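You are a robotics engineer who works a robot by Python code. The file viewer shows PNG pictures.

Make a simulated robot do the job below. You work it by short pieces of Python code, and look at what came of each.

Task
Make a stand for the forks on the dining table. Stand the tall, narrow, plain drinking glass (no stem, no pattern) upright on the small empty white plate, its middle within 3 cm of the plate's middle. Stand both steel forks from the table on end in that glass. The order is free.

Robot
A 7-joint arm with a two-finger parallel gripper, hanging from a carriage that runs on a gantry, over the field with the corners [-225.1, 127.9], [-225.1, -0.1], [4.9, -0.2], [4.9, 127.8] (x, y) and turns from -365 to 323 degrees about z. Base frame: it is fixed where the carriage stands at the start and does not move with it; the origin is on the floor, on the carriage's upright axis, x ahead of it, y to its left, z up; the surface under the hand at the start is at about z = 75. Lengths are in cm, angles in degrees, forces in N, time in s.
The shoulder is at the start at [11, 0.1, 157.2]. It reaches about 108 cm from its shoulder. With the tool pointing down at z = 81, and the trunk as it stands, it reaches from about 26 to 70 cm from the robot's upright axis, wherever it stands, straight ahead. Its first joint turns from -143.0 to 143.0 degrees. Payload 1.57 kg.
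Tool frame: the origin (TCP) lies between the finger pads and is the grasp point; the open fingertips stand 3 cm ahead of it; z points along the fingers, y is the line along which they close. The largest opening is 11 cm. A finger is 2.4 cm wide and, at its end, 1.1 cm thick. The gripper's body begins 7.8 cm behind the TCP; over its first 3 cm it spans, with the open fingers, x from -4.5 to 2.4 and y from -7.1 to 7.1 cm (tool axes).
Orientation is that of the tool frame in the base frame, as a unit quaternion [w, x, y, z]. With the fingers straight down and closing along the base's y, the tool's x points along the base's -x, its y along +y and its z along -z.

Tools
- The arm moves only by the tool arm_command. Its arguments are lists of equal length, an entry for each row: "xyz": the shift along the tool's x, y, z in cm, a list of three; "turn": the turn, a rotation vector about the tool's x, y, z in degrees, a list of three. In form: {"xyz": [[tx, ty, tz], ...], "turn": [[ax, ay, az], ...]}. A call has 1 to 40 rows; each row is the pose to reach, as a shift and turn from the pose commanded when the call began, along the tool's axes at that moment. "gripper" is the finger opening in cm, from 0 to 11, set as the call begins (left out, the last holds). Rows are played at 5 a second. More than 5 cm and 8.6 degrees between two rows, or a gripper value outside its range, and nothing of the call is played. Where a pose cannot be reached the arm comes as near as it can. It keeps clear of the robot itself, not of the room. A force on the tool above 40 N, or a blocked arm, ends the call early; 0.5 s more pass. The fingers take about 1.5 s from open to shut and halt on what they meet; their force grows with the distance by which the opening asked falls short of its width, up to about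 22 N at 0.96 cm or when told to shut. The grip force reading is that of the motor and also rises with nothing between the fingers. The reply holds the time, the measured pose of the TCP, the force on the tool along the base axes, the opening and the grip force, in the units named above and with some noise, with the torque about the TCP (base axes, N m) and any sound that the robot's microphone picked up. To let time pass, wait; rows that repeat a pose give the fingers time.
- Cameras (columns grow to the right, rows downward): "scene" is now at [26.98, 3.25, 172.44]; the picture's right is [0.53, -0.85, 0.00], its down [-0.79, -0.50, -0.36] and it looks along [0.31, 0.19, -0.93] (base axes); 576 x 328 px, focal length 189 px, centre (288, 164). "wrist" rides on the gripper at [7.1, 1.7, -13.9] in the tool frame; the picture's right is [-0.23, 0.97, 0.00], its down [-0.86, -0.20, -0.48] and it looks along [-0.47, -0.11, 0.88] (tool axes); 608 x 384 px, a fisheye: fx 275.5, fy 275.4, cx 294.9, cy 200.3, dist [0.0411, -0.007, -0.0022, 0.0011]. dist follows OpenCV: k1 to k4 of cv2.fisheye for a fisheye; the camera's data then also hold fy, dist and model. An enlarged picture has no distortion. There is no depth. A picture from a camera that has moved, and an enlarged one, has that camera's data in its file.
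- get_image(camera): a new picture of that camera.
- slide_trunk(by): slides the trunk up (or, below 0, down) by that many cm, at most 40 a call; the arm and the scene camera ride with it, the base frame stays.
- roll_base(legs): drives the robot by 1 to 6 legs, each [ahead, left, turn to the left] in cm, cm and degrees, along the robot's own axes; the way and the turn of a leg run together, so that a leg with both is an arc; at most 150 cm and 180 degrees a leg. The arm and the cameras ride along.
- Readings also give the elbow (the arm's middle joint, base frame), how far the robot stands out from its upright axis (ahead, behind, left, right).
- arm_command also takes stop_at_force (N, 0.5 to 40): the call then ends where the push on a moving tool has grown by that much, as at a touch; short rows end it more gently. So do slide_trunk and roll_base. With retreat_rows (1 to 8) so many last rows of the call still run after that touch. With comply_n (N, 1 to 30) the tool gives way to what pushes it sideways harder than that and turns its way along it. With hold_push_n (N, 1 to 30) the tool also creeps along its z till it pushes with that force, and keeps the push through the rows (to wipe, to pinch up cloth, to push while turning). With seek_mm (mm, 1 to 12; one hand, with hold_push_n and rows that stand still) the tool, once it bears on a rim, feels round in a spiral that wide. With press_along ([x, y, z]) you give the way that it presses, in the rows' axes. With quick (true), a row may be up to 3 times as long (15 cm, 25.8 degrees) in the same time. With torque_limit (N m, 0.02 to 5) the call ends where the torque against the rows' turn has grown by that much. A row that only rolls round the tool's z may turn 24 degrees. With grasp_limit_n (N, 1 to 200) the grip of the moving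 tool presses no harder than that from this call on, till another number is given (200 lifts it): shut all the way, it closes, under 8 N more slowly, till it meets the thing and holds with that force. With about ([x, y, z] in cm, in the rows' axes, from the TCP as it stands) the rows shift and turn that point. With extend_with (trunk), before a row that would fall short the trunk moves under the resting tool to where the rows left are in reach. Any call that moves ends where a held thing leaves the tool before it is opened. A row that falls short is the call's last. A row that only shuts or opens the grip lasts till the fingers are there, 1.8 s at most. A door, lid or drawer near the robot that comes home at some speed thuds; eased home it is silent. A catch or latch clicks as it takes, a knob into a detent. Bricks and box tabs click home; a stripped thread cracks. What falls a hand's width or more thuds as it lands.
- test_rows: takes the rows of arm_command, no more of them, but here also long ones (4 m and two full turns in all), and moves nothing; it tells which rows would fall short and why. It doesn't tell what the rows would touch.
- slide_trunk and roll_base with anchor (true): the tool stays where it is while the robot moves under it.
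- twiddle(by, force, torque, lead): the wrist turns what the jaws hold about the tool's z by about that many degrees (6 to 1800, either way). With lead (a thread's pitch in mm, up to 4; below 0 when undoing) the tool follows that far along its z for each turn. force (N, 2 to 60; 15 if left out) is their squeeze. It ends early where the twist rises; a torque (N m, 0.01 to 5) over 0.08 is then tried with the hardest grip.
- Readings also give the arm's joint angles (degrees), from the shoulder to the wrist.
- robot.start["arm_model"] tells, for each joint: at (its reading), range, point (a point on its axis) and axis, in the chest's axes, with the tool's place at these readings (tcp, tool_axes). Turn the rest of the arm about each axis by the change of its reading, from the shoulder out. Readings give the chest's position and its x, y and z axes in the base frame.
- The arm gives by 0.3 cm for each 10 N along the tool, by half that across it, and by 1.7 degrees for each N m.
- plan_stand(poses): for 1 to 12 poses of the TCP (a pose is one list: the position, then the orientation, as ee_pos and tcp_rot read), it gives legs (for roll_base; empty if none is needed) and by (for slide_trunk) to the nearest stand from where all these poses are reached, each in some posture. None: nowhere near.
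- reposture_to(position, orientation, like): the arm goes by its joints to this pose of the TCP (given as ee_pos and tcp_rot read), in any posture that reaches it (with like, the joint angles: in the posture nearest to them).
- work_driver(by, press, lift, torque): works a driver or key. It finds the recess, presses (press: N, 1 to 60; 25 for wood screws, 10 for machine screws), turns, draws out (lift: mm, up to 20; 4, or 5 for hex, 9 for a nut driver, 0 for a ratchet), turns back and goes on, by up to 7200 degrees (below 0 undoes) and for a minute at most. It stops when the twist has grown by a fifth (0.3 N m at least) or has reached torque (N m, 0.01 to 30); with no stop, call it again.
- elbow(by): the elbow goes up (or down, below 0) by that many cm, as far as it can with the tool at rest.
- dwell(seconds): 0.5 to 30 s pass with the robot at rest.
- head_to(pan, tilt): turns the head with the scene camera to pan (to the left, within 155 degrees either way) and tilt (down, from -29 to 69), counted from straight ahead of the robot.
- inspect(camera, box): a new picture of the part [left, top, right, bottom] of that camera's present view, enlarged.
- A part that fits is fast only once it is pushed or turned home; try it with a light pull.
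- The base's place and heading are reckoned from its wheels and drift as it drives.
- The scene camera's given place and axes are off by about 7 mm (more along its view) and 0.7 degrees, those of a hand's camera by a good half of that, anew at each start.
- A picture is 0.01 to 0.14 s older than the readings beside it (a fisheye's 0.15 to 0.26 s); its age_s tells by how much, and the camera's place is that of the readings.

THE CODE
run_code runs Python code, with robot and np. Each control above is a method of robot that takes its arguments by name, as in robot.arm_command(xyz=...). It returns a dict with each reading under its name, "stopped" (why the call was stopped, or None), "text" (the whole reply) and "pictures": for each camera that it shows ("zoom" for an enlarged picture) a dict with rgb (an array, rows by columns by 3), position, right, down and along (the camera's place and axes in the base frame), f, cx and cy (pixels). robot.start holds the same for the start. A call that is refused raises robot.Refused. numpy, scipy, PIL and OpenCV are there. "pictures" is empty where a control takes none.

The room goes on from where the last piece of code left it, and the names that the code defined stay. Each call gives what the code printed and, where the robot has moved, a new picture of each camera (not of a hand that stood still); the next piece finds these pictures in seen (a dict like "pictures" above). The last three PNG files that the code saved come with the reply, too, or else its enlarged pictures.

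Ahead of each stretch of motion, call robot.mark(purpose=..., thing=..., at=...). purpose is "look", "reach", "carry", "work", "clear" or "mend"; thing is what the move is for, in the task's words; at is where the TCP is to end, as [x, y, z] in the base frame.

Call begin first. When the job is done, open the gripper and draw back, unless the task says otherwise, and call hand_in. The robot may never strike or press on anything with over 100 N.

Request:
begin()

```text
The code runs in /workdir/runs/start0.
t: 0.0
ee_pos: [69.41, -37.35, 120.75]
tcp_rot: [0.0, -0.001, 1.0, 0.0]
force: [0.9, 0.4, -0.4]
ft_torque: [-0.01, -0.01, -0.01]
opening: 11.0
grasp_force: 0.0
joint angles: [42.3, 34.9, -6.6, -1.2, 3.4, -33.2, -29.0]
elbow: [50.41, -26.54, 150.11]
trunk travel left (down, up): [-42.5, 17.0]
robot x, y, heading: [-0.09, -0.21, -0.2]
stands out: [76.0, 14.0, 12.3, 44.5]
chest position: [-0.03, 0.24, 148.7]
chest axes: [[1.0, 0.0, 0.0], [0.0, 1.0, 0.0], [0.0, 0.0, 1.0]]
head pan, tilt: [32.1, 68.8]
at 0 s; pictures: scene, wrist
```

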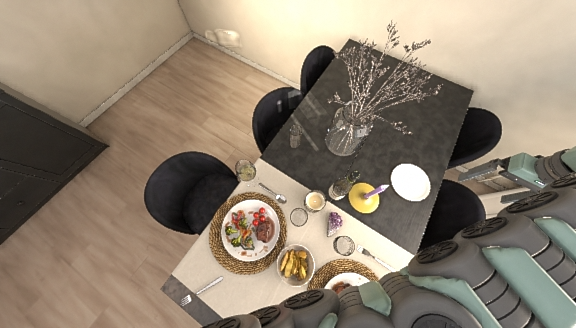

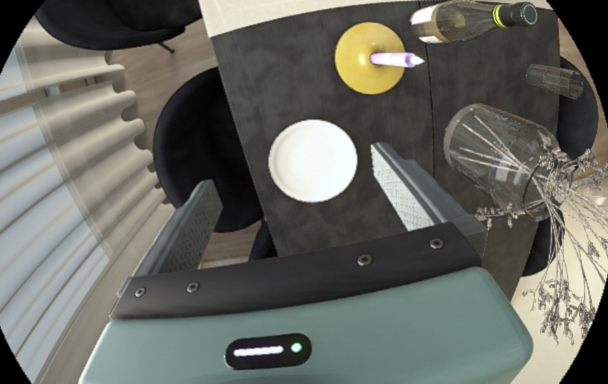

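```python
import json
print({k:v for k,v in robot.start.items() if k not in ('pictures',)})
for c,p in robot.start['pictures'].items():
    print(c,{k:v for k,v in p.items() if k!='rgb'})
from PIL import Image
def insp(cam,box,name):
    r=robot.inspect(camera=cam,box=box)
    p=r['pictures']['zoom']
    Image.fromarray(p['rgb']).save(name)
    print(name,p['rgb'].shape,{k:v for k,v in p.items() if k!='rgb'})
    return p
z1=insp('scene',[230,90,380,220],'z1.png')
z2=insp('scene',[270,170,420,290],'z2.png')
z3=insp('scene',[150,170,310,328],'z3.png')
```

```text
{'stopped': None, 'text': 't: 0.0\nee_pos: [69.41, -37.35, 120.75]\ntcp_rot: [0.0, -0.001, 1.0, 0.0]\nforce: [0.9, 0.4, -0.4]\nft_torque: [-0.01, -0.01, -0.01]\nopening: 11.0\ngrasp_force: 0.0\njoint angles: [42.3, 34.9, -6.6, -1.2, 3.4, -33.2, -29.0]\nelbow: [50.41, -26.54, 150.11]\ntrunk travel left (down, up): [-42.5, 17.0]\nrobot x, y, heading: [-0.09, -0.21, -0.2]\nstands out: [76.0, 14.0, 12.3, 44.5]\nchest position: [-0.03, 0.24, 148.7]\nchest axes: [[1.0, 0.0, 0.0], [0.0, 1.0, 0.0], [0.0, 0.0, 1.0]]\nhead pan, tilt: [32.1, 68.8]', 't': 0.0, 'ee_pos': [69.41, -37.35, 120.75], 'tcp_rot': [0.0, -0.001, 1.0, 0.0], 'force': [0.9, 0.4, -0.4], 'ft_torque': [-0.01, -0.01, -0.01], 'opening': 11.0, 'grasp_force': 0.0, 'joint angles': [42.3, 34.9, -6.6, -1.2, 3.4, -33.2, -29.0], 'elbow': [50.41, -26.54, 150.11], 'trunk travel left (down, up)': [-42.5, 17.0], 'robot x, y, heading': [-0.09, -0.21, -0.2], 'stands out': [76.0, 14.0, 12.3, 44.5], 'chest position': [-0.03, 0.24, 148.7], 'chest axes': [[1.0, 0.0, 0.0], [0.0, 1.0, 0.0], [0.0, 0.0, 1.0]], 'head pan, tilt': [32.1, 68.8], 'arm_model': {'at': [42.34, 34.93, -6.59, -1.23, 3.37, -33.17, -29.03], 'range': [[-141.0, 141.0], [-24.0, 37.0], [-36.0, 36.0], [-17.0, 37.0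], [-164.0, 164.0], [-39.0, 39.0], [-172.0, 172.0]], 'point': [[11.0, 0.0, 8.5], [18.28, -6.63, -7.58], [28.06, -14.54, -4.27], [50.34, -26.8, 1.4], [55.96, -29.92, 2.47], [69.38, -37.38, -4.63], [69.38, -37.38, -10.63]], 'axis': [[0.0, 0.0, -1.0], [-2.0206, -2.2175, 0.0], [0.3775, -0.344, -1.9337], [-1.9715, -3.4726, 0.2329], [0.8625, -0.4786, 0.1646], [-1.4558, -2.6231, 0.0009], [-0.0005, -0.0001, -1.0]], 'slides': [False, False, False, False, False, False, False], 'tcp': [69.37, -37.38, -27.93], 'tool_axes': [[-1.0, 0.0001, 0.0005], [0.0001, 1.0, -0.0001], [-0.0005, -0.0001, -1.0]]}}
scene {'position': array([ 26.98,   3.25, 172.44]), 'right': array([ 0.5319, -0.8468,  0.    ]), 'down': array([-0.7892, -0.4958, -0.3624]), 'along': array([ 0.3068,  0.1928, -0.932 ]), 'f': 189.4, 'cx': 288.0, 'cy': 164.0, 'age_s': 0.12}
wrist {'position': array([ 62.39, -35.53, 134.64]), 'right': array([2.264e-01, 9.740e-01, 7.000e-04]), 'down': array([ 0.855 , -0.1991,  0.4789]), 'along': array([ 0.4665, -0.1078, -0.8779]), 'f': 275.5, 'cx': 294.9, 'cy': 200.3, 'fy': 275.4, 'dist': array([ 0.0411, -0.007 , -0.0022,  0.0011]), 'model': 'fisheye', 'age_s': 0.204}
z1.png (328, 576, 3) {'position': array([ 26.98,   3.25, 172.44]), 'right': array([ 0.5319, -0.8468,  0.    ]), 'down': array([-0.7892, -0.4958, -0.3624]), 'along': array([ 0.3068,  0.1928, -0.932 ]), 'f': 477.9, 'cx': 245.1, 'cy': 186.7, 'age_s': 0.12}
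z2.png (328, 576, 3) {'position': array([ 26.98,   3.25, 172.44]), 'right': array([ 0.5319, -0.8468,  0.    ]), 'down': array([-0.7892, -0.4958, -0.3624]), 'along': array([ 0.3068,  0.1928, -0.932 ]), 'f': 517.8, 'cx': 132.2, 'cy': -16.4, 'age_s': 0.12}
z3.png (328, 576, 3) {'position': array([ 26.98,   3.25, 172.44]), 'right': array([ 0.5319, -0.8468,  0.    ]), 'down': array([-0.7892, -0.4958, -0.3624]), 'along': array([ 0.3068,  0.1928, -0.932 ]), 'f': 393.2, 'cx': 408.4, 'cy': -12.5, 'age_s': 0.12}
at 0 s; pictures: z1.png, z2.png, z3.png
```

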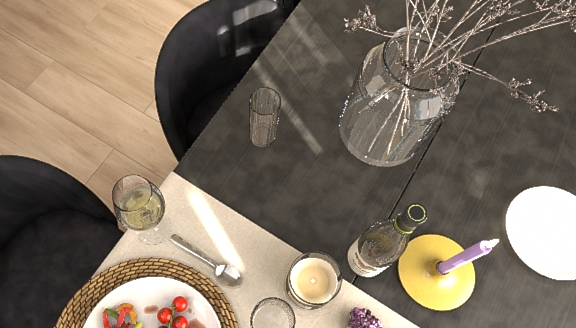

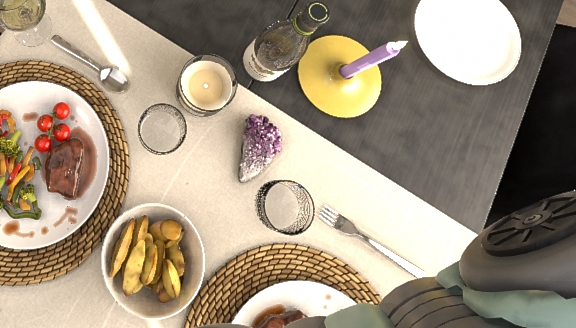

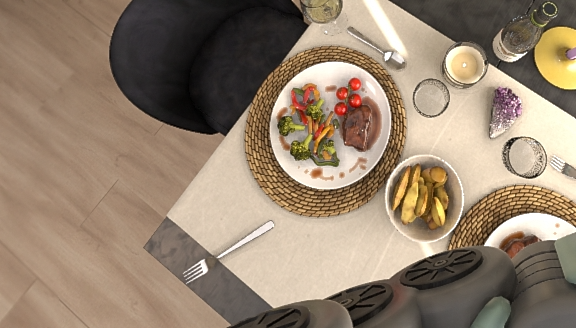

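```python
zg=insp('scene',[248,108,344,163],'z1.png')
zf1=insp('scene',[155,264,251,319],'z2.png')
zf2=insp('scene',[330,230,426,285],'z3.png')
```

```text
z1.png (328, 576, 3) {'position': array([ 26.98,   3.25, 172.44]), 'right': array([ 0.5319, -0.8468,  0.    ]), 'down': array([-0.7892, -0.4958, -0.3624]), 'along': array([ 0.3068,  0.1928, -0.932 ]), 'f': 1129.6, 'cx': 240.3, 'cy': 334.0, 'age_s': 0.12}
z2.png (328, 576, 3) {'position': array([ 26.98,   3.25, 172.44]), 'right': array([ 0.5319, -0.8468,  0.    ]), 'down': array([-0.7892, -0.4958, -0.3624]), 'along': array([ 0.3068,  0.1928, -0.932 ]), 'f': 1129.6, 'cx': 794.9, 'cy': -596.4, 'age_s': 0.12}
z3.png (328, 576, 3) {'position': array([ 26.98,   3.25, 172.44]), 'right': array([ 0.5319, -0.8468,  0.    ]), 'down': array([-0.7892, -0.4958, -0.3624]), 'along': array([ 0.3068,  0.1928, -0.932 ]), 'f': 1129.6, 'cx': -248.7, 'cy': -393.6, 'age_s': 0.12}
at 0 s; pictures: z1.png, z2.png, z3.png
```

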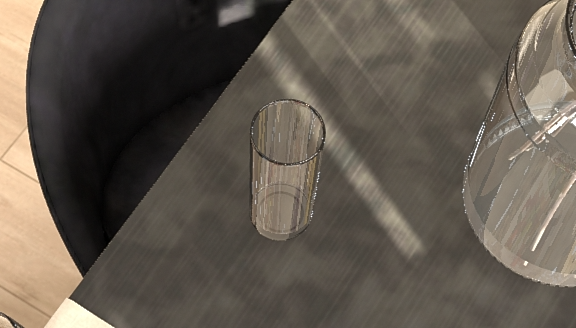

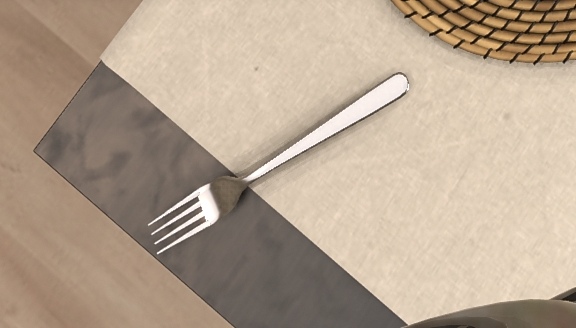

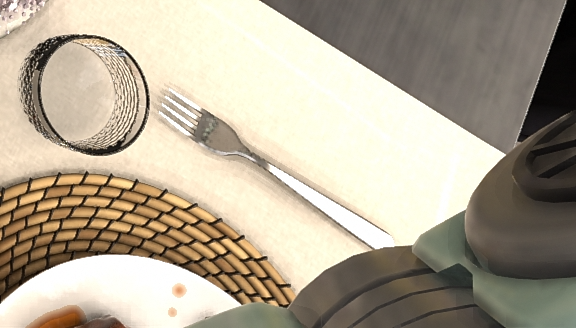

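```python
zp=insp('scene',[362,155,458,210],'z4.png')
zo=insp('scene',[275,185,371,260],'z5.png')
zw=insp('wrist',[480,30,608,130],'z6.png')
```

```text
z4.png (328, 576, 3) {'position': array([ 26.98,   3.25, 172.44]), 'right': array([ 0.5319, -0.8468,  0.    ]), 'down': array([-0.7892, -0.4958, -0.3624]), 'along': array([ 0.3068,  0.1928, -0.932 ]), 'f': 1129.6, 'cx': -439.6, 'cy': 53.7, 'age_s': 0.12}
z5.png (328, 576, 3) {'position': array([ 26.98,   3.25, 172.44]), 'right': array([ 0.5319, -0.8468,  0.    ]), 'down': array([-0.7892, -0.4958, -0.3624]), 'along': array([ 0.3068,  0.1928, -0.932 ]), 'f': 828.4, 'cx': 134.9, 'cy': -91.8, 'age_s': 0.12}
z6.png (608, 608, 3) {'position': array([ 62.39, -35.53, 134.64]), 'right': array([2.264e-01, 9.740e-01, 7.000e-04]), 'down': array([ 0.855 , -0.1991,  0.4789]), 'along': array([ 0.4665, -0.1078, -0.8779]), 'f': 330.1, 'cx': -100.1, 'cy': 707.7, 'age_s': 0.204}
at 0 s; pictures: z4.png, z5.png, z6.png
```

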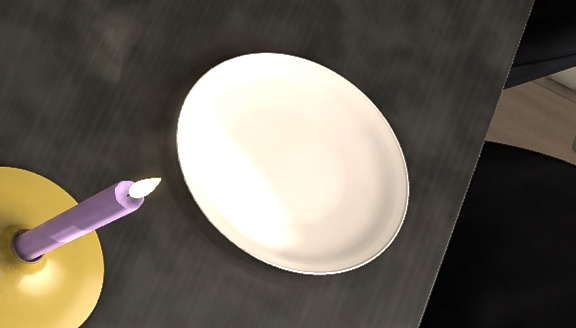

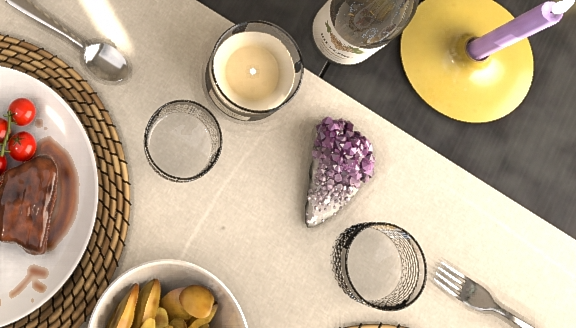

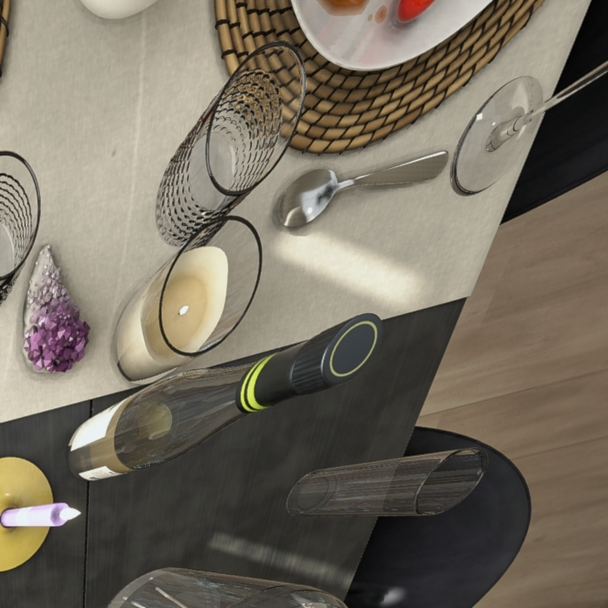

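```python
import cv2
from scipy.spatial.transform import Rotation as Rot
np.set_printoptions(precision=2,suppress=True,linewidth=150)
def ray(p,u,v):
    if p.get('model')=='fisheye':
        K=np.array([[p['f'],0,p['cx']],[0,p['fy'],p['cy']],[0,0,1.]])
        xd=(u-p['cx'])/p['f']; yd=(v-p['cy'])/p['fy']; td=np.hypot(xd,yd); k=p['dist']
        t=td
        for i in range(30):
            t=td/(1+k[0]*t**2+k[1]*t**4+k[2]*t**6+k[3]*t**8)
        d=np.array([np.sin(t)*xd/max(td,1e-9),np.sin(t)*yd/max(td,1e-9),np.cos(t)])
    else:
        d=np.array([(u-p['cx'])/p['f'],(v-p['cy'])/p['f'],1.])
    w=d[0]*np.array(p['right'])+d[1]*np.array(p['down'])+d[2]*np.array(p['along'])
    return np.array(p['position'],float),w/np.linalg.norm(w)
def onz(p,u,v,z=75.):
    o,d=ray(p,u,v); return o+d*(z-o[2])/d[2]
def proj(p,X):
    X=np.atleast_2d(np.array(X,float))-np.array(p['position'])
    x=X@np.array(p['right']);y=X@np.array(p['down']);z=X@np.array(p['along'])
    if p.get('model')=='fisheye':
        r=np.hypot(x,y);t=np.arctan2(r,z);k=p['dist']
        td=t*(1+k[0]*t**2+k[1]*t**4+k[2]*t**6+k[3]*t**8)
        return np.c_[p['cx']+p['f']*td*x/r,p['cy']+p['fy']*td*y/r]
    return np.c_[p['cx']+p['f']*x/z,p['cy']+p['f']*y/z]
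def tri(*rs):
    A=np.zeros((3,3));b=np.zeros(3)
    for o,d in rs:
        M=np.eye(3)-np.outer(d,d);A+=M;b+=M@o
    X=np.linalg.solve(A,b)
    return X,[round(float(np.linalg.norm(np.cross(X-o,d))),2) for o,d in rs]
S0=robot.start['pictures']['scene'];W0=robot.start['pictures']['wrist']
print('glass top',tri(ray(zg,288,131),ray(zw,452,482)))
print('glass bot',tri(ray(zg,282,211),ray(zw,313,494)),onz(zg,282,211))
print('plate',tri(ray(zp,293,163),ray(W0,313,160)))
for uv in [(178,150),(408,190),(270,53),(320,274)]: print(onz(zp,*uv,77))
print('fork1',onz(zf1,405,80,75.5),onz(zf1,245,183,77),onz(zf1,153,240,76))
print('fork2',onz(zf2,163,103,76),onz(zf2,250,157,77),onz(zf2,390,245,75.5))
print('bottle top',tri(ray(z2,317,13),ray(zw,354,348)))
print('candle top',tri(ray(zp,160,180),ray(zw,80,513)))
print('candle glass top',tri(ray(zo,255,68),ray(zw,211,286)))
print('patt glass1 top',tri(ray(zo,183,140),ray(zw,256,118)))
print('patt glass2', onz(zo,374,265))
print('table corners',onz(S0,161,289),onz(S0,349,39),onz(S0,474,91),onz(S0,416,254))
print('vase base',onz(S0,343,140),'wine glass',onz(z1,153,228))
print('vase top',tri(ray(S0,359,112),ray(W0,548,190)))
```

```text
glass top (array([72.19, 26.87, 89.29]), [0.02, 0.02])
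glass bot (array([72.19, 26.86, 74.83]), [0.1, 0.1]) [72.   26.78 75.  ]
plate (array([ 83.7 , -36.44,  77.39]), [0.16, 0.16])
[ 79.55 -27.72  77.  ]
[ 86.71 -45.89  77.  ]
[ 92.68 -31.46  77.  ]
[ 75.58 -41.8   77.  ]
fork1 [-2.5  19.13 75.5 ] [-13.12  24.48  77.  ] [-19.6   27.91  76.  ]
fork2 [ 40.56 -26.25  76.  ] [ 40.49 -33.14  77.  ] [ 40.74 -45.04  75.5 ]
bottle top (array([ 58.91,  -6.19, 106.01]), [0.42, 0.42])
candle top (array([ 64.57, -19.75, 100.27]), [0.42, 0.42])
candle glass top (array([47.89,  1.13, 83.09]), [0.29, 0.29])
patt glass1 top (array([37.39,  3.81, 81.94]), [0.22, 0.22])
patt glass2 [ 37.76 -20.5   75.  ]
table corners [-20.5   39.31  75.  ] [167.48  38.03  75.  ] [166.36 -51.81  75.  ] [ 52.68 -51.03  75.  ]
vase base [88.7   4.32 75.  ] wine glass [40.75 34.92 75.  ]
vase top (array([ 87.56,   4.21, 102.57]), [0.07, 0.07])
at 0 s; pictures: none, as the robot has not moved
```

```python
zt=insp('scene',[300,10,470,160],'z1.png')
zt2=insp('wrist',[440,110,608,350],'z2.png')
Image.fromarray(W0['rgb']).resize((1216,768),Image.LANCZOS).save('z3.png')
```

```text
z1.png (328, 576, 3) {'position': array([ 26.98,   3.25, 172.44]), 'right': array([ 0.53, -0.85,  0.  ]), 'down': array([-0.79, -0.5 , -0.36]), 'along': array([ 0.31,  0.19, -0.93]), 'f': 414.2, 'cx': 75.9, 'cy': 336.7, 'age_s': 0.12}
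z2.png (608, 608, 3) {'position': array([ 62.39, -35.53, 134.64]), 'right': array([0.23, 0.97, 0.  ]), 'down': array([ 0.85, -0.2 ,  0.48]), 'along': array([ 0.47, -0.11, -0.88]), 'f': 141.8, 'cx': 303.8, 'cy': 303.8, 'age_s': 0.204}
at 0 s; pictures: z1.png, z2.png, z3.png
```

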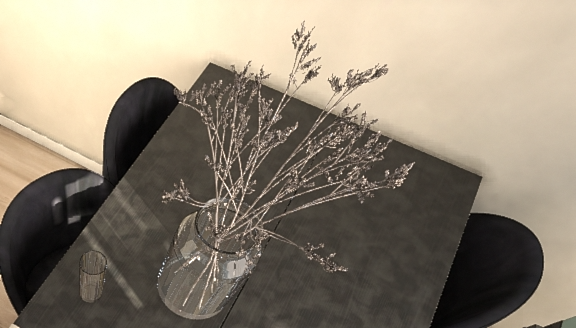

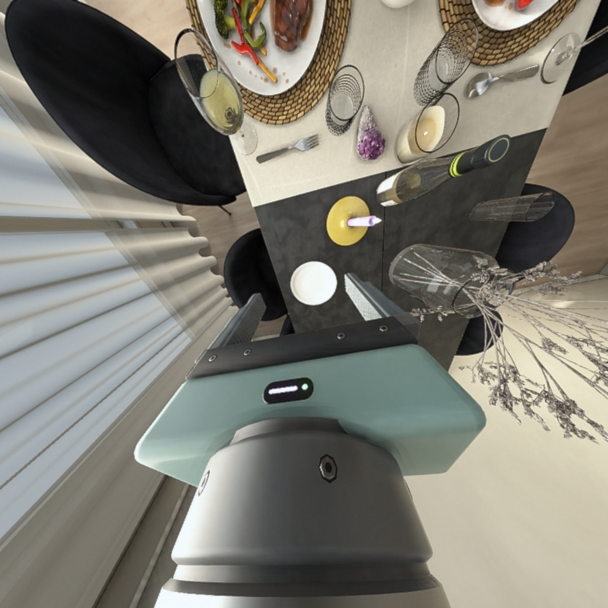

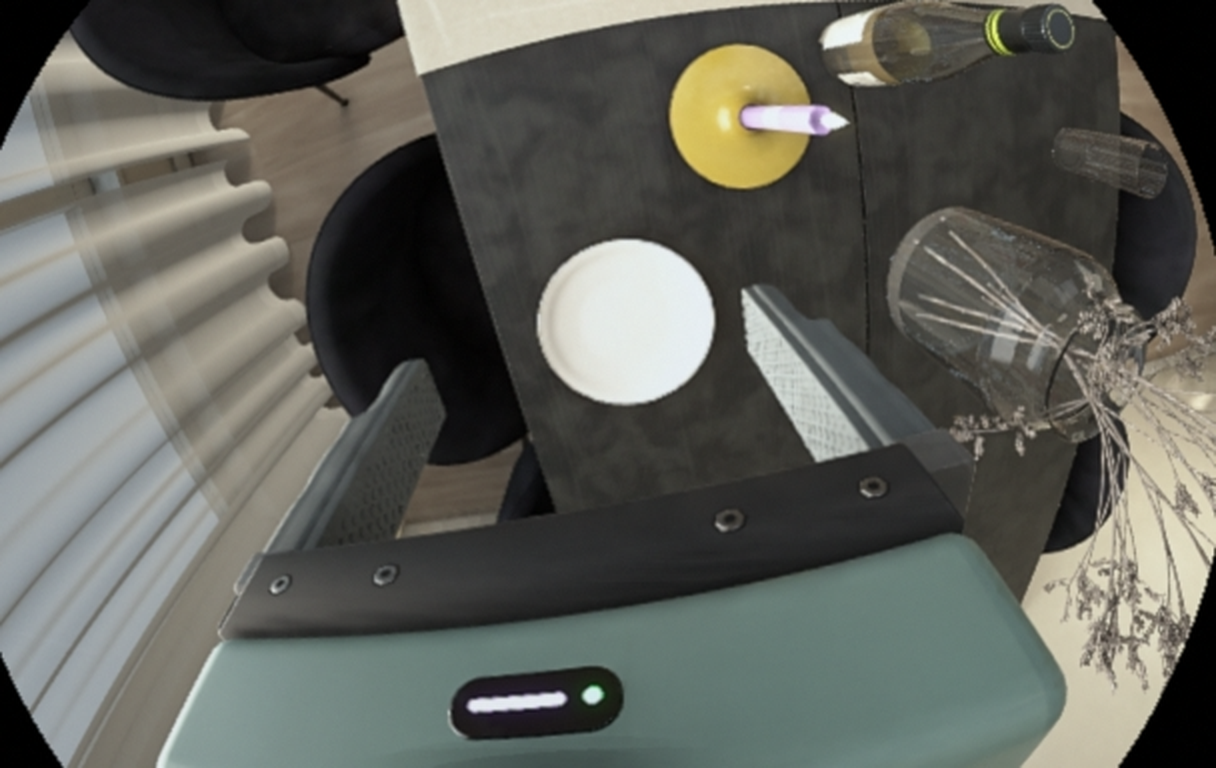

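```python
za=insp('wrist',[170,0,330,40],'z1.png')
zb=insp('wrist',[130,0,400,60],'z2.png')
zc=insp('wrist',[465,140,590,265],'z3.png')
print('low twig',tri(ray(zt,347,269),ray(W0,476,217)))
print('fork2',onz(zt2,258,159,75.5),onz(zt2,318,140,76))
print('wine base',onz(zt2,245,136,75))
```

```text
z1.png (608, 608, 3) {'position': array([ 62.39, -35.53, 134.64]), 'right': array([0.23, 0.97, 0.  ]), 'down': array([ 0.85, -0.2 ,  0.48]), 'along': array([ 0.47, -0.11, -0.88]), 'f': 823.5, 'cx': 482.1, 'cy': 958.8, 'age_s': 0.204}
z2.png (608, 608, 3) {'position': array([ 62.39, -35.53, 134.64]), 'right': array([0.23, 0.97, 0.  ]), 'down': array([ 0.85, -0.2 ,  0.48]), 'along': array([ 0.47, -0.11, -0.88]), 'f': 465.0, 'cx': 384.3, 'cy': 666.4, 'age_s': 0.204}
z3.png (608, 608, 3) {'position': array([ 62.39, -35.53, 134.64]), 'right': array([0.23, 0.97, 0.  ]), 'down': array([ 0.85, -0.2 ,  0.48]), 'along': array([ 0.47, -0.11, -0.88]), 'f': 584.4, 'cx': -407.5, 'cy': 295.7, 'age_s': 0.204}
low twig (array([ 83.49, -17.01, 109.33]), [0.14, 0.14])
fork2 [ 41.64 -45.01  75.5 ] [ 41.96 -26.53  76.  ]
wine base [ 36.01 -46.93  75.  ]
at 0 s; pictures: z1.png, z2.png, z3.png
```

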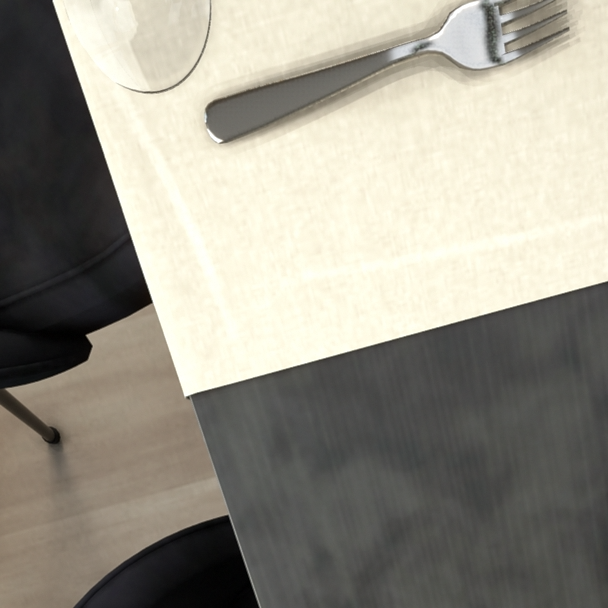

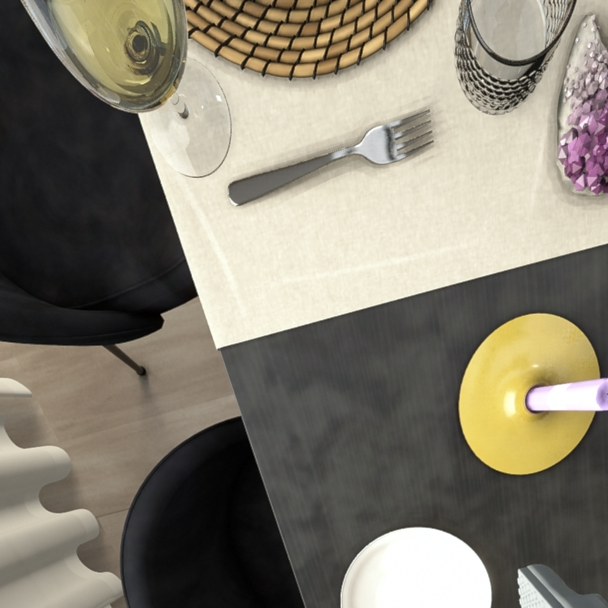

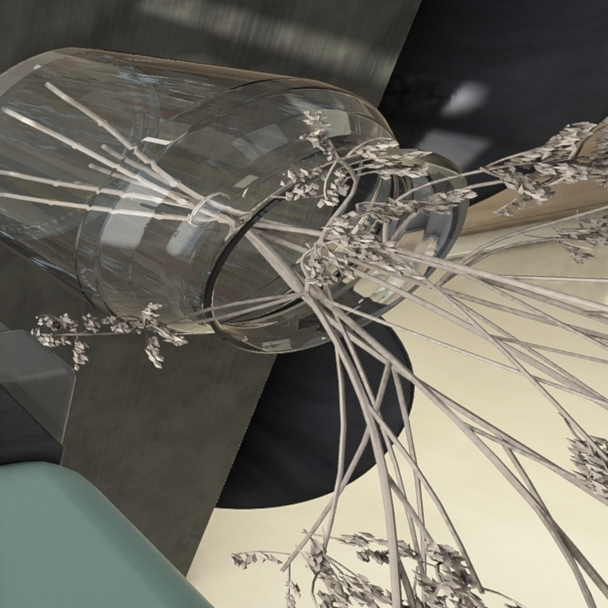

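```python
zh=insp('scene',[440,130,576,230],'z1.png')
zd=insp('wrist',[215,0,275,10],'z2.png')
ze=insp('wrist',[60,0,420,20],'z3.png')
print('wine base',onz(zb,190,118),onz(zb,231,130),onz(zb,195,177))
for n,a,b in [('neck',(250,157),(428,44)),('tine +x',(168,87),(570,29)),('root +x',(205,112),(506,63)),('hand end',(395,240),(222,142))]:
    print(n,tri(ray(zf2,*a),ray(za,*b)))
# hand outline in tool frame
def toolray(p,u,v,pos,q):
    o,d=ray(p,u,v);R=Rot.from_quat([q[1],q[2],q[3],q[0]]).as_matrix()
    return R.T@(o-np.array(pos)),R.T@d
for uv in [(485,420),(135,455),(420,345),(186,380),(410,315),(195,362),(445,473),(165,482)]:
    o,d=toolray(zt2,*uv,robot.start['ee_pos'],robot.start['tcp_rot'])
    print(uv,[ (o+d*(x-o[0])/d[0]).round(1).tolist() for x in (2.4,3.0)])
```

```text
z1.png (328, 576, 3) {'position': array([ 26.98,   3.25, 172.44]), 'right': array([ 0.53, -0.85,  0.  ]), 'down': array([-0.79, -0.5 , -0.36]), 'along': array([ 0.31,  0.19, -0.93]), 'f': 621.3, 'cx': -368.6, 'cy': 111.5, 'age_s': 0.12}
z2.png (608, 608, 3) {'position': array([ 62.39, -35.53, 134.64]), 'right': array([0.23, 0.97, 0.  ]), 'down': array([ 0.85, -0.2 ,  0.48]), 'along': array([ 0.47, -0.11, -0.88]), 'f': 2234.0, 'cx': 796.6, 'cy': 2206.5, 'age_s': 0.204}
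z3.png (608, 608, 3) {'position': array([ 62.39, -35.53, 134.64]), 'right': array([0.23, 0.97, 0.  ]), 'down': array([ 0.85, -0.2 ,  0.48]), 'along': array([ 0.47, -0.11, -0.88]), 'f': 302.0, 'cx': 430.5, 'cy': 602.6, 'age_s': 0.204}
wine base [ 36.08 -47.1   75.  ] [ 37.61 -43.84  75.  ] [ 39.71 -48.25  75.  ]
neck (array([ 41.01, -33.69,  74.81]), [0.34, 0.34])
tine +x (array([ 42.17, -26.34,  74.68]), [0.21, 0.21])
root +x (array([ 42.27, -29.8 ,  73.75]), [0.32, 0.32])
hand end (array([ 41.73, -45.69,  73.78]), [0.43, 0.43])
(485, 420) [[2.4, 4.9, -12.4], [3.0, 4.5, -12.6]]
(135, 455) [[2.4, -4.4, -12.4], [3.0, -3.5, -12.6]]
(420, 345) [[2.4, 5.1, -10.1], [3.0, 4.6, -10.6]]
(186, 380) [[2.4, -4.6, -10.0], [3.0, -3.8, -10.5]]
(410, 315) [[2.4, 5.8, -8.4], [3.0, 5.3, -9.1]]
(195, 362) [[2.4, -4.9, -9.0], [3.0, -4.0, -9.6]]
(445, 473) [[2.4, 3.5, -13.1], [3.0, 3.3, -13.2]]
(165, 482) [[2.4, -2.8, -12.9], [3.0, -2.2, -13.0]]
at 0 s; pictures: z1.png, z2.png, z3.png
```

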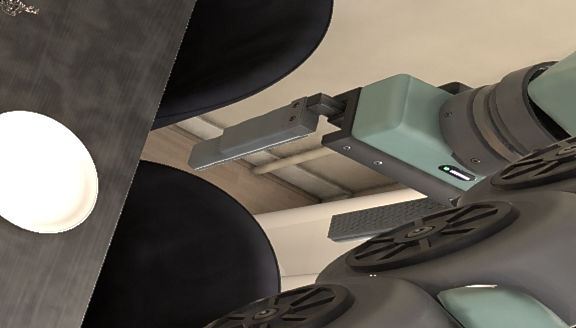

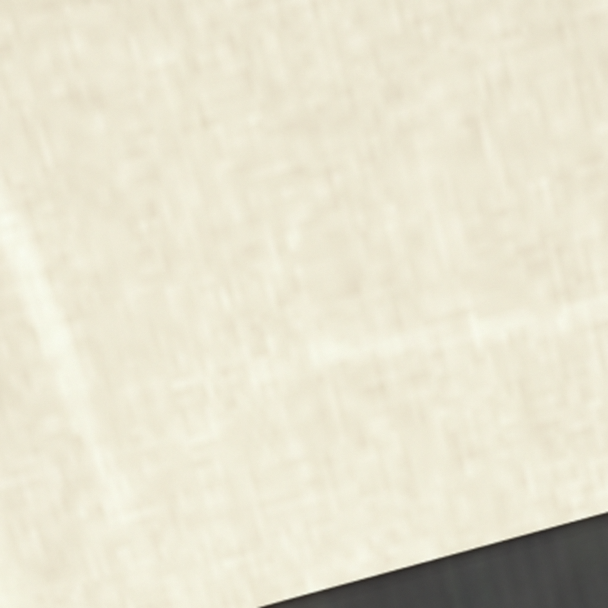

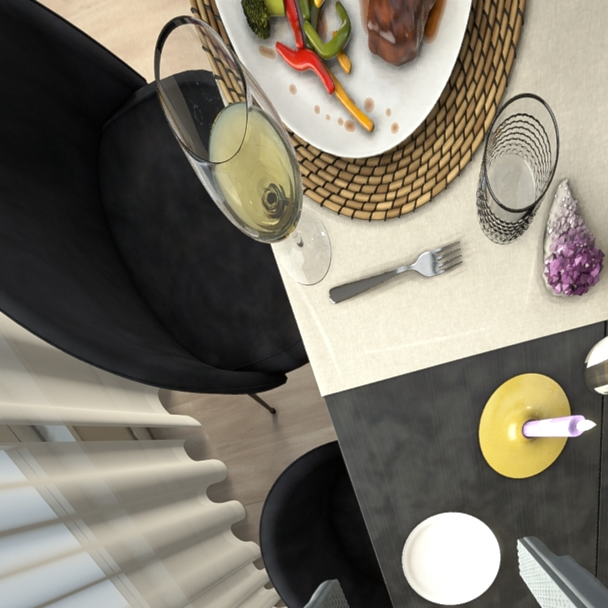

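```python
def vert(p,u,v,xy):
    return tri(ray(p,u,v),(np.array([xy[0],xy[1],0.]),np.array([0,0,1.])))
print('wine rim',vert(ze,201,92,(36.1,-47.1)))
zr=vert(ze,201,92,(36.1,-47.1))[0][2]
print([onz(ze,*uv,zr) for uv in [(155,65),(248,115),(183,17),(215,163)]])
print('tumbler',tri(ray(ze,521,153),ray(zf2,92,95)),[onz(ze,*uv,87) for uv in [(483,165),(559,140)]])
# fit circles for the plate rim
def Q2R(q): return Rot.from_quat([q[1],q[2],q[3],q[0]]).as_matrix()
def R2Q(R):
    q=Rot.from_matrix(R).as_quat(); return [float(q[3]),float(q[0]),float(q[1]),float(q[2])]
R0=np.array([[-1,0,0],[0,1,0],[0,0,-1.]])
def ori(yaw,tilt):
    # fingers lean by tilt from straight down toward the heading yaw; camera on the side behind/below
    return Rot.from_euler('z',yaw,degrees=True).as_matrix()@Rot.from_euler('y',-tilt,degrees=True).as_matrix()@R0
print(ori(0,45))
for name,poses in [('glass+plate45',[[72.2,26.9,85]+R2Q(ori(20,45)),[83.7,-36.4,86]+R2Q(ori(-15,45))]),
                   ('glass+plate60',[[72.2,26.9,85]+R2Q(ori(20,60)),[83.7,-36.4,86]+R2Q(ori(-15,60))]),
                   ('plate30',[[83.7,-36.4,86]+R2Q(ori(-20,30))]),
                   ('plate0',[[83.7,-36.4,86]+R2Q(ori(-20,0))]),
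                   ('fork90',[[81,-36,93]+R2Q(ori(-10,90))]),
                   ('fork70',[[81,-36,93]+R2Q(ori(-10,70))]),
                   ('fork1',[[-5,20.5,78]+R2Q(ori(-27,0))]),
                   ('fork1b',[[-5,20.5,78]+R2Q(ori(153,0))]),
                   ('fork2',[[41,-38,78]+R2Q(ori(-90,0))]),
                   ('fork2b',[[41,-31,78]+R2Q(ori(90,0))])]:
    try:
        r=robot.plan_stand(poses=poses);print(name,r['text'])
    except Exception as e: print(name,'ERR',e)
```

```text
wine rim (array([ 36.12, -47.15,  96.14]), [0.05, 0.05])
[array([ 34.32, -49.8 ,  96.14]), array([ 37.9 , -44.27,  96.14]), array([ 33.06, -46.61,  96.14]), array([ 39.43, -48.06,  96.14])]
tumbler (array([ 37.63, -19.68,  81.66]), [0.23, 0.23]) [array([ 40.17, -24.92,  87.  ]), array([ 40.31, -17.45,  87.  ])]
[[-0.71  0.    0.71]
 [ 0.    1.    0.  ]
 [-0.71  0.   -0.71]]
glass+plate45 legs: [[4.86, 0.0, 0.0]]
by: -30.0
glass+plate60 legs: []
by: -30.0
plate30 legs: [[4.86, 0.0, 0.0]]
by: -30.0
plate0 legs: None
by: None
fork90 legs: []
by: -30.0
fork70 legs: []
by: -20.0
fork1 legs: []
by: 0.0
fork1b legs: []
by: 0.0
fork2 legs: []
by: -10.0
fork2b legs: []
by: -10.0
at 0 s; pictures: scene, wrist
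```

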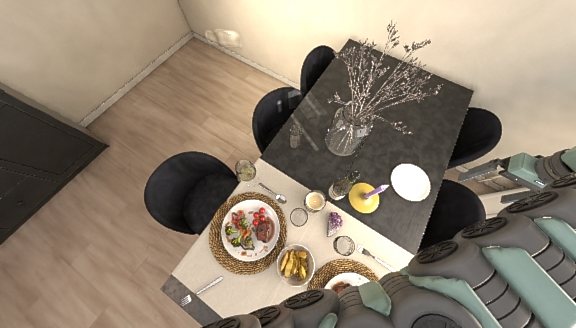

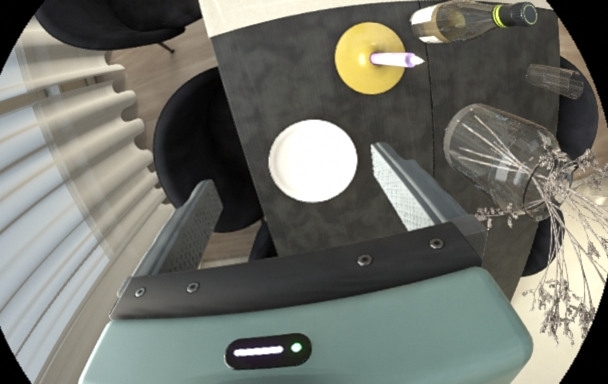

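```python
zc2=insp('wrist',[520,140,608,330],'z2.png')
A=[(412,166),(385,68),(305,25),(178,93),(165,197),(296,126),(335,82),(385,143),(245,64),(345,110),(360,190),(283,98),(208,158)]
B=[(zc,315,115),(zc,420,160),(zc,340,260),(zc,600,130),(zc,590,240),(zc,235,560),(zc,450,590),(zc,590,460),(zc,310,185),(zc,380,210),(zc,520,190)]
for a in A:
    res=[]
    for b in B:
        X,e=tri(ray(zt,*a),ray(*b))
        if e[0]<0.8: res.append((b[1:],X.round(0).tolist(),e[0]))
    print(a,res)
for name,poses in [('all60',[[72.2,26.9,85]+R2Q(ori(20,60)),[83.7,-36.4,86]+R2Q(ori(-10,60)),[81,-36,93]+R2Q(ori(-10,85)),[41,-38,78]+R2Q(ori(-90,0))]),
   ('all70',[[72.2,26.9,85]+R2Q(ori(20,70)),[83.7,-36.4,86]+R2Q(ori(-10,70)),[81,-36,93]+R2Q(ori(-10,85)),[41,-38,78]+R2Q(ori(-90,0))]),
   ('over',[[62,-8,120]+R2Q(ori(0,60)),[83.7,-36.4,86]+R2Q(ori(-10,60))])]:
    r=robot.plan_stand(poses=poses);print(name,r['text'])
```

```text
z2.png (608, 608, 3) {'position': array([ 62.39, -35.53, 134.64]), 'right': array([0.23, 0.97, 0.  ]), 'down': array([ 0.85, -0.2 ,  0.48]), 'along': array([ 0.47, -0.11, -0.88]), 'f': 240.4, 'cx': 92.4, 'cy': 92.4, 'age_s': 0.204}
(412, 166) []
(385, 68) []
(305, 25) []
(178, 93) []
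(165, 197) [((340, 260), [97.0, 21.0, 90.0], 0.03)]
(296, 126) [((450, 590), [102.0, 3.0, 115.0], 0.75)]
(335, 82) []
(385, 143) []
(245, 64) []
(345, 110) []
(360, 190) [((235, 560), [93.0, -11.0, 117.0], 0.16), ((450, 590), [88.0, -10.0, 121.0], 0.17)]
(283, 98) []
(208, 158) []
all60 legs: [[4.86, 0.0, 0.0]]
by: -20.0
all70 legs: [[4.86, 0.0, 0.0]]
by: -20.0
over legs: []
by: -30.0
at 0 s; pictures: scene, wrist, z2.png
```

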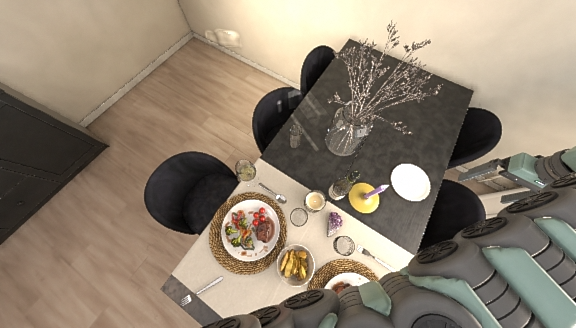

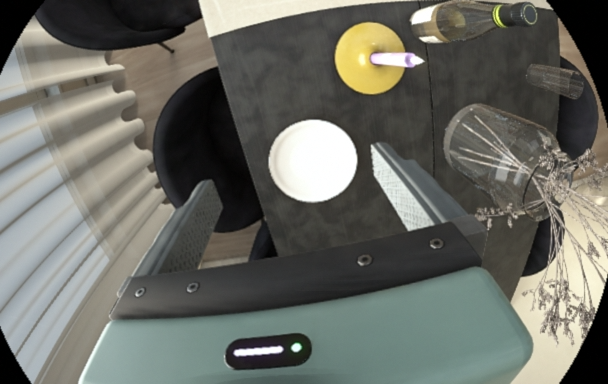

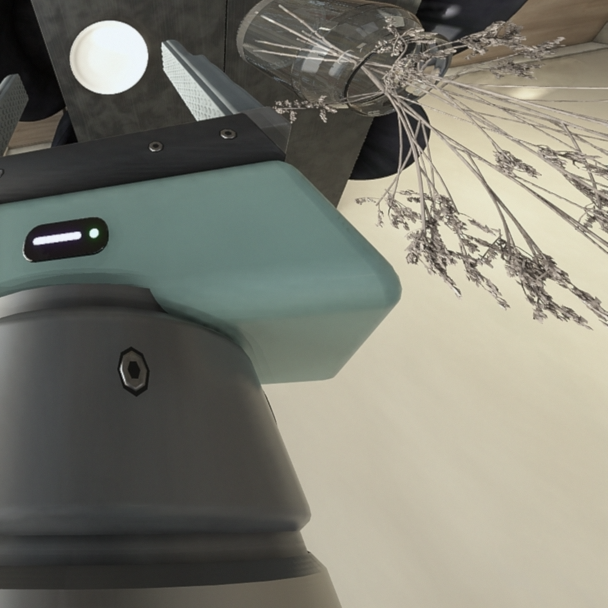

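```python
for b in [(zc,315,115),(zc,420,160),(zc,340,260),(zc,600,130),(zc2,560,40),(zc2,500,25),(zc2,600,90),(zc2,600,200),(zc2,590,320)]:
    o,d=ray(*b)
    print(b[1:],[ (o+d*(y-o[1])/d[1]).round(0).tolist() for y in (-15,-5,5,15,25)])
M=robot.start['arm_model']
AT=np.array(M['at']);PT=np.array(M['point']);AX=np.array(M['axis']);RG=np.array(M['range'])
def fk(q,chest=np.array([-0.03,0.24,148.7]),head=0.):
    R=np.eye(3);t=np.zeros(3);pts=[]
    for i in range(7):
        pts.append(R@PT[i]+t)
        Ri=Rot.from_rotvec(AX[i]*np.radians(q[i]-AT[i])).as_matrix()
        t=t+R@(PT[i]-Ri@PT[i]);R=R@Ri
    H=Rot.from_euler('z',head,degrees=True).as_matrix()
    return chest+H@(R@np.array(M['tcp'])+t),H@R@np.array(M['tool_axes']).T,[chest+H@p for p in pts]
from scipy.optimize import least_squares
def ik(p,R,q0,chest,head=0.):
    def f(q):
        a,b,_=fk(q,chest,head)
        return np.r_[a-p,Rot.from_matrix(b@R.T).as_rotvec()*30,0.02*(q-q0)*np.linalg.norm(AX,axis=1)*0.2,0.03*q[2]]
    s=least_squares(f,np.clip(q0,RG[:,0]+.1,RG[:,1]-.1),bounds=(RG[:,0],RG[:,1]))
    return s.x,np.linalg.norm(s.fun[:6])
print(fk(np.zeros(7)))
ch=np.array([4.8,0.2,128.7])
for p,R in [([72.2,26.9,85],ori(20,60)),([72.2,26.9,118],ori(20,60)),([68,-6,120],ori(0,60)),([83.7,-36.4,86],ori(-10,60)),([81,-36,93],ori(-10,85)),([41,-38,78],ori(-90,0))]:
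    q,e=ik(np.array(p,float),R,np.array([0,25,0,10,0,-10,0.]),ch);print(p,q.round(0),round(e,2),[x.round(0).tolist() for x in np.array(fk(q,ch)[2])[[1,3,5]]])
```

```text
(315, 115) [[71.0, -15.0, 116.0], [75.0, -5.0, 108.0], [79.0, 5.0, 99.0], [83.0, 15.0, 90.0], [88.0, 25.0, 81.0]]
(420, 160) [[72.0, -15.0, 119.0], [76.0, -5.0, 112.0], [80.0, 5.0, 104.0], [85.0, 15.0, 97.0], [89.0, 25.0, 89.0]]
(340, 260) [[75.0, -15.0, 118.0], [81.0, -5.0, 111.0], [87.0, 5.0, 103.0], [93.0, 15.0, 95.0], [99.0, 25.0, 87.0]]
(600, 130) [[70.0, -15.0, 122.0], [74.0, -5.0, 116.0], [78.0, 5.0, 109.0], [81.0, 15.0, 103.0], [85.0, 25.0, 97.0]]
(560, 40) [[70.0, -15.0, 124.0], [74.0, -5.0, 118.0], [78.0, 5.0, 113.0], [82.0, 15.0, 108.0], [86.0, 25.0, 102.0]]
(500, 25) [[70.0, -15.0, 122.0], [74.0, -5.0, 115.0], [78.0, 5.0, 109.0], [82.0, 15.0, 103.0], [85.0, 25.0, 96.0]]
(600, 90) [[72.0, -15.0, 125.0], [77.0, -5.0, 121.0], [82.0, 5.0, 116.0], [87.0, 15.0, 112.0], [91.0, 25.0, 107.0]]
(600, 200) [[77.0, -15.0, 127.0], [84.0, -5.0, 124.0], [91.0, 5.0, 120.0], [98.0, 15.0, 117.0], [106.0, 25.0, 113.0]]
(590, 320) [[83.0, -15.0, 130.0], [93.0, -5.0, 127.0], [104.0, 5.0, 125.0], [114.0, 15.0, 122.0], [124.0, 25.0, 120.0]]
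(array([10.45,  0.98, 58.3 ]), array([[-1.,  0.,  0.],
       [ 0.,  1., -0.],
       [-0., -0., -1.]]), [array([ 10.97,   0.24, 157.2 ]), array([ 20.82,   0.24, 141.12]), array([ 20.81,   0.98, 128.13]), array([ 19.98,   0.99, 102.09]), array([19.98,  0.99, 95.58]), array([10.45,  0.98, 81.6 ]), array([10.45,  0.98, 75.6 ])])
[72.2, 26.9, 85] [-28.   7.  -1.  31.  -8. -29.   4.] 0.01 [[24.0, 5.0, 121.0], [36.0, 12.0, 84.0], [53.0, 20.0, 97.0]]
[72.2, 26.9, 118] [-11.  24. -35.  32. -76. -39. -39.] 0.09 [[25.0, 2.0, 121.0], [41.0, 31.0, 114.0], [53.0, 20.0, 130.0]]
[68, -6, 120] [  6.  32.  36.  36. 115. -39.  65.] 0.64 [[26.0, -1.0, 121.0], [44.0, -27.0, 122.0], [48.0, -7.0, 131.0]]
[83.7, -36.4, 86] [ 39.  15.   1.  20.  28. -24. -25.] 0.0 [[23.0, -6.0, 121.0], [44.0, -23.0, 93.0], [64.0, -33.0, 98.0]]
[81, -36, 93] [ 44.  12.   1.  22.  49. -17. -38.] 0.01 [[23.0, -7.0, 121.0], [39.0, -22.0, 89.0], [58.0, -32.0, 95.0]]
[41, -38, 78] [ 34.  32.  22. -17. -10.  -9.  22.] 0.08 [[24.0, -5.0, 121.0], [41.0, -37.0, 124.0], [41.0, -38.0, 101.0]]
at 0 s; pictures: none, as the robot has not moved
```

```python
def rx(a): return Rot.from_rotvec([np.radians(a),0,0]).as_matrix()
def ry(a): return Rot.from_rotvec([0,np.radians(a),0]).as_matrix()
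def rz(a): return Rot.from_rotvec([0,0,np.radians(a)]).as_matrix()
def fk(q,chest=np.array([-0.03,0.24,148.7]),head=0.):
    R=rz(head);p=np.array(chest,float)+R@np.array([11,0,0.]);pts=[p.copy()]
    R=R@rz(-q[0]);dn=np.array([0,0,-1.])
    for i in range(3):
        R=R@ry(-q[1]);p=p+R@dn*6.5;pts.append(p.copy())
    for i in range(2):
        R=R@rx(-q[2]);p=p+R@dn*6.5;pts.append(p.copy())
    for i in range(4):
        R=R@ry(-q[3]);p=p+R@dn*6.5;pts.append(p.copy())
    R=R@rz(-q[4]);p=p+R@dn*5.95;pts.append(p.copy())
    for L in (6.5,6.5,6.0):
        R=R@ry(-q[5]);p=p+R@dn*L;pts.append(p.copy())
    R=R@rz(-q[6]);p=p+R@dn*17.3
    return p,R@R0,np.array(pts)
p,R,pts=fk(AT);print(p,R,pts-np.array([-0.03,0.24,148.7]),PT,sep='\n')
def rows_for(poses,p0,Rc):
    xyz=[(Rc.T@(np.array(p)-p0)).tolist() for p,R in poses]
    turn=[np.degrees(Rot.from_matrix(Rc.T@R).as_rotvec()).tolist() for p,R in poses]
    return xyz,turn
xyz,turn=rows_for([([66,-5,120],ori(0,25)),([64,23,112],ori(20,50))],np.array(robot.start['ee_pos']),Q2R(robot.start['tcp_rot']))
r=robot.test_rows(xyz=xyz,turn=turn);print({k:v for k,v in r.items() if k!='pictures'})
```

```text
[ 69.25 -37.07 120.79]
[[-1. -0. -0.]
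 [-0.  1.  0.]
 [ 0.  0. -1.]]
[[ 11.     0.     0.  ]
 [ 13.75  -2.51  -5.33]
 [ 18.26  -6.62  -7.57]
 [ 22.91 -10.85  -5.91]
 [ 28.02 -14.5   -4.26]
 [ 33.55 -17.53  -2.64]
 [ 39.09 -20.58  -1.16]
 [ 44.66 -23.65   0.18]
 [ 50.25 -26.74   1.39]
 [ 55.86 -29.85   2.46]
 [ 60.99 -32.7    3.44]
 [ 66.19 -35.59   0.83]
 [ 69.3  -37.31  -4.61]
 [ 69.29 -37.31 -10.61]]
[[ 11.     0.     8.5 ]
 [ 18.28  -6.63  -7.58]
 [ 28.06 -14.54  -4.27]
 [ 50.34 -26.8    1.4 ]
 [ 55.96 -29.92   2.47]
 [ 69.38 -37.38  -4.63]
 [ 69.38 -37.38 -10.63]]
{'stopped': None, 'text': 'would fall short: row 1, 2 (row 1: joint 3, 6 at its end (1 is at the shoulder); short by 21.1 cm and 16.0 degrees; another posture of the arm reaches the last pose; with extend_with the robot looks for a place from which the rows are in reach)', 'would fall short': 'row 1, 2 (row 1: joint 3, 6 at its end (1 is at the shoulder); short by 21.1 cm and 16.0 degrees; another posture of the arm reaches the last pose; with extend_with the robot looks for a place from which the rows are in reach)'}
at 0 s; pictures: scene, wrist
```

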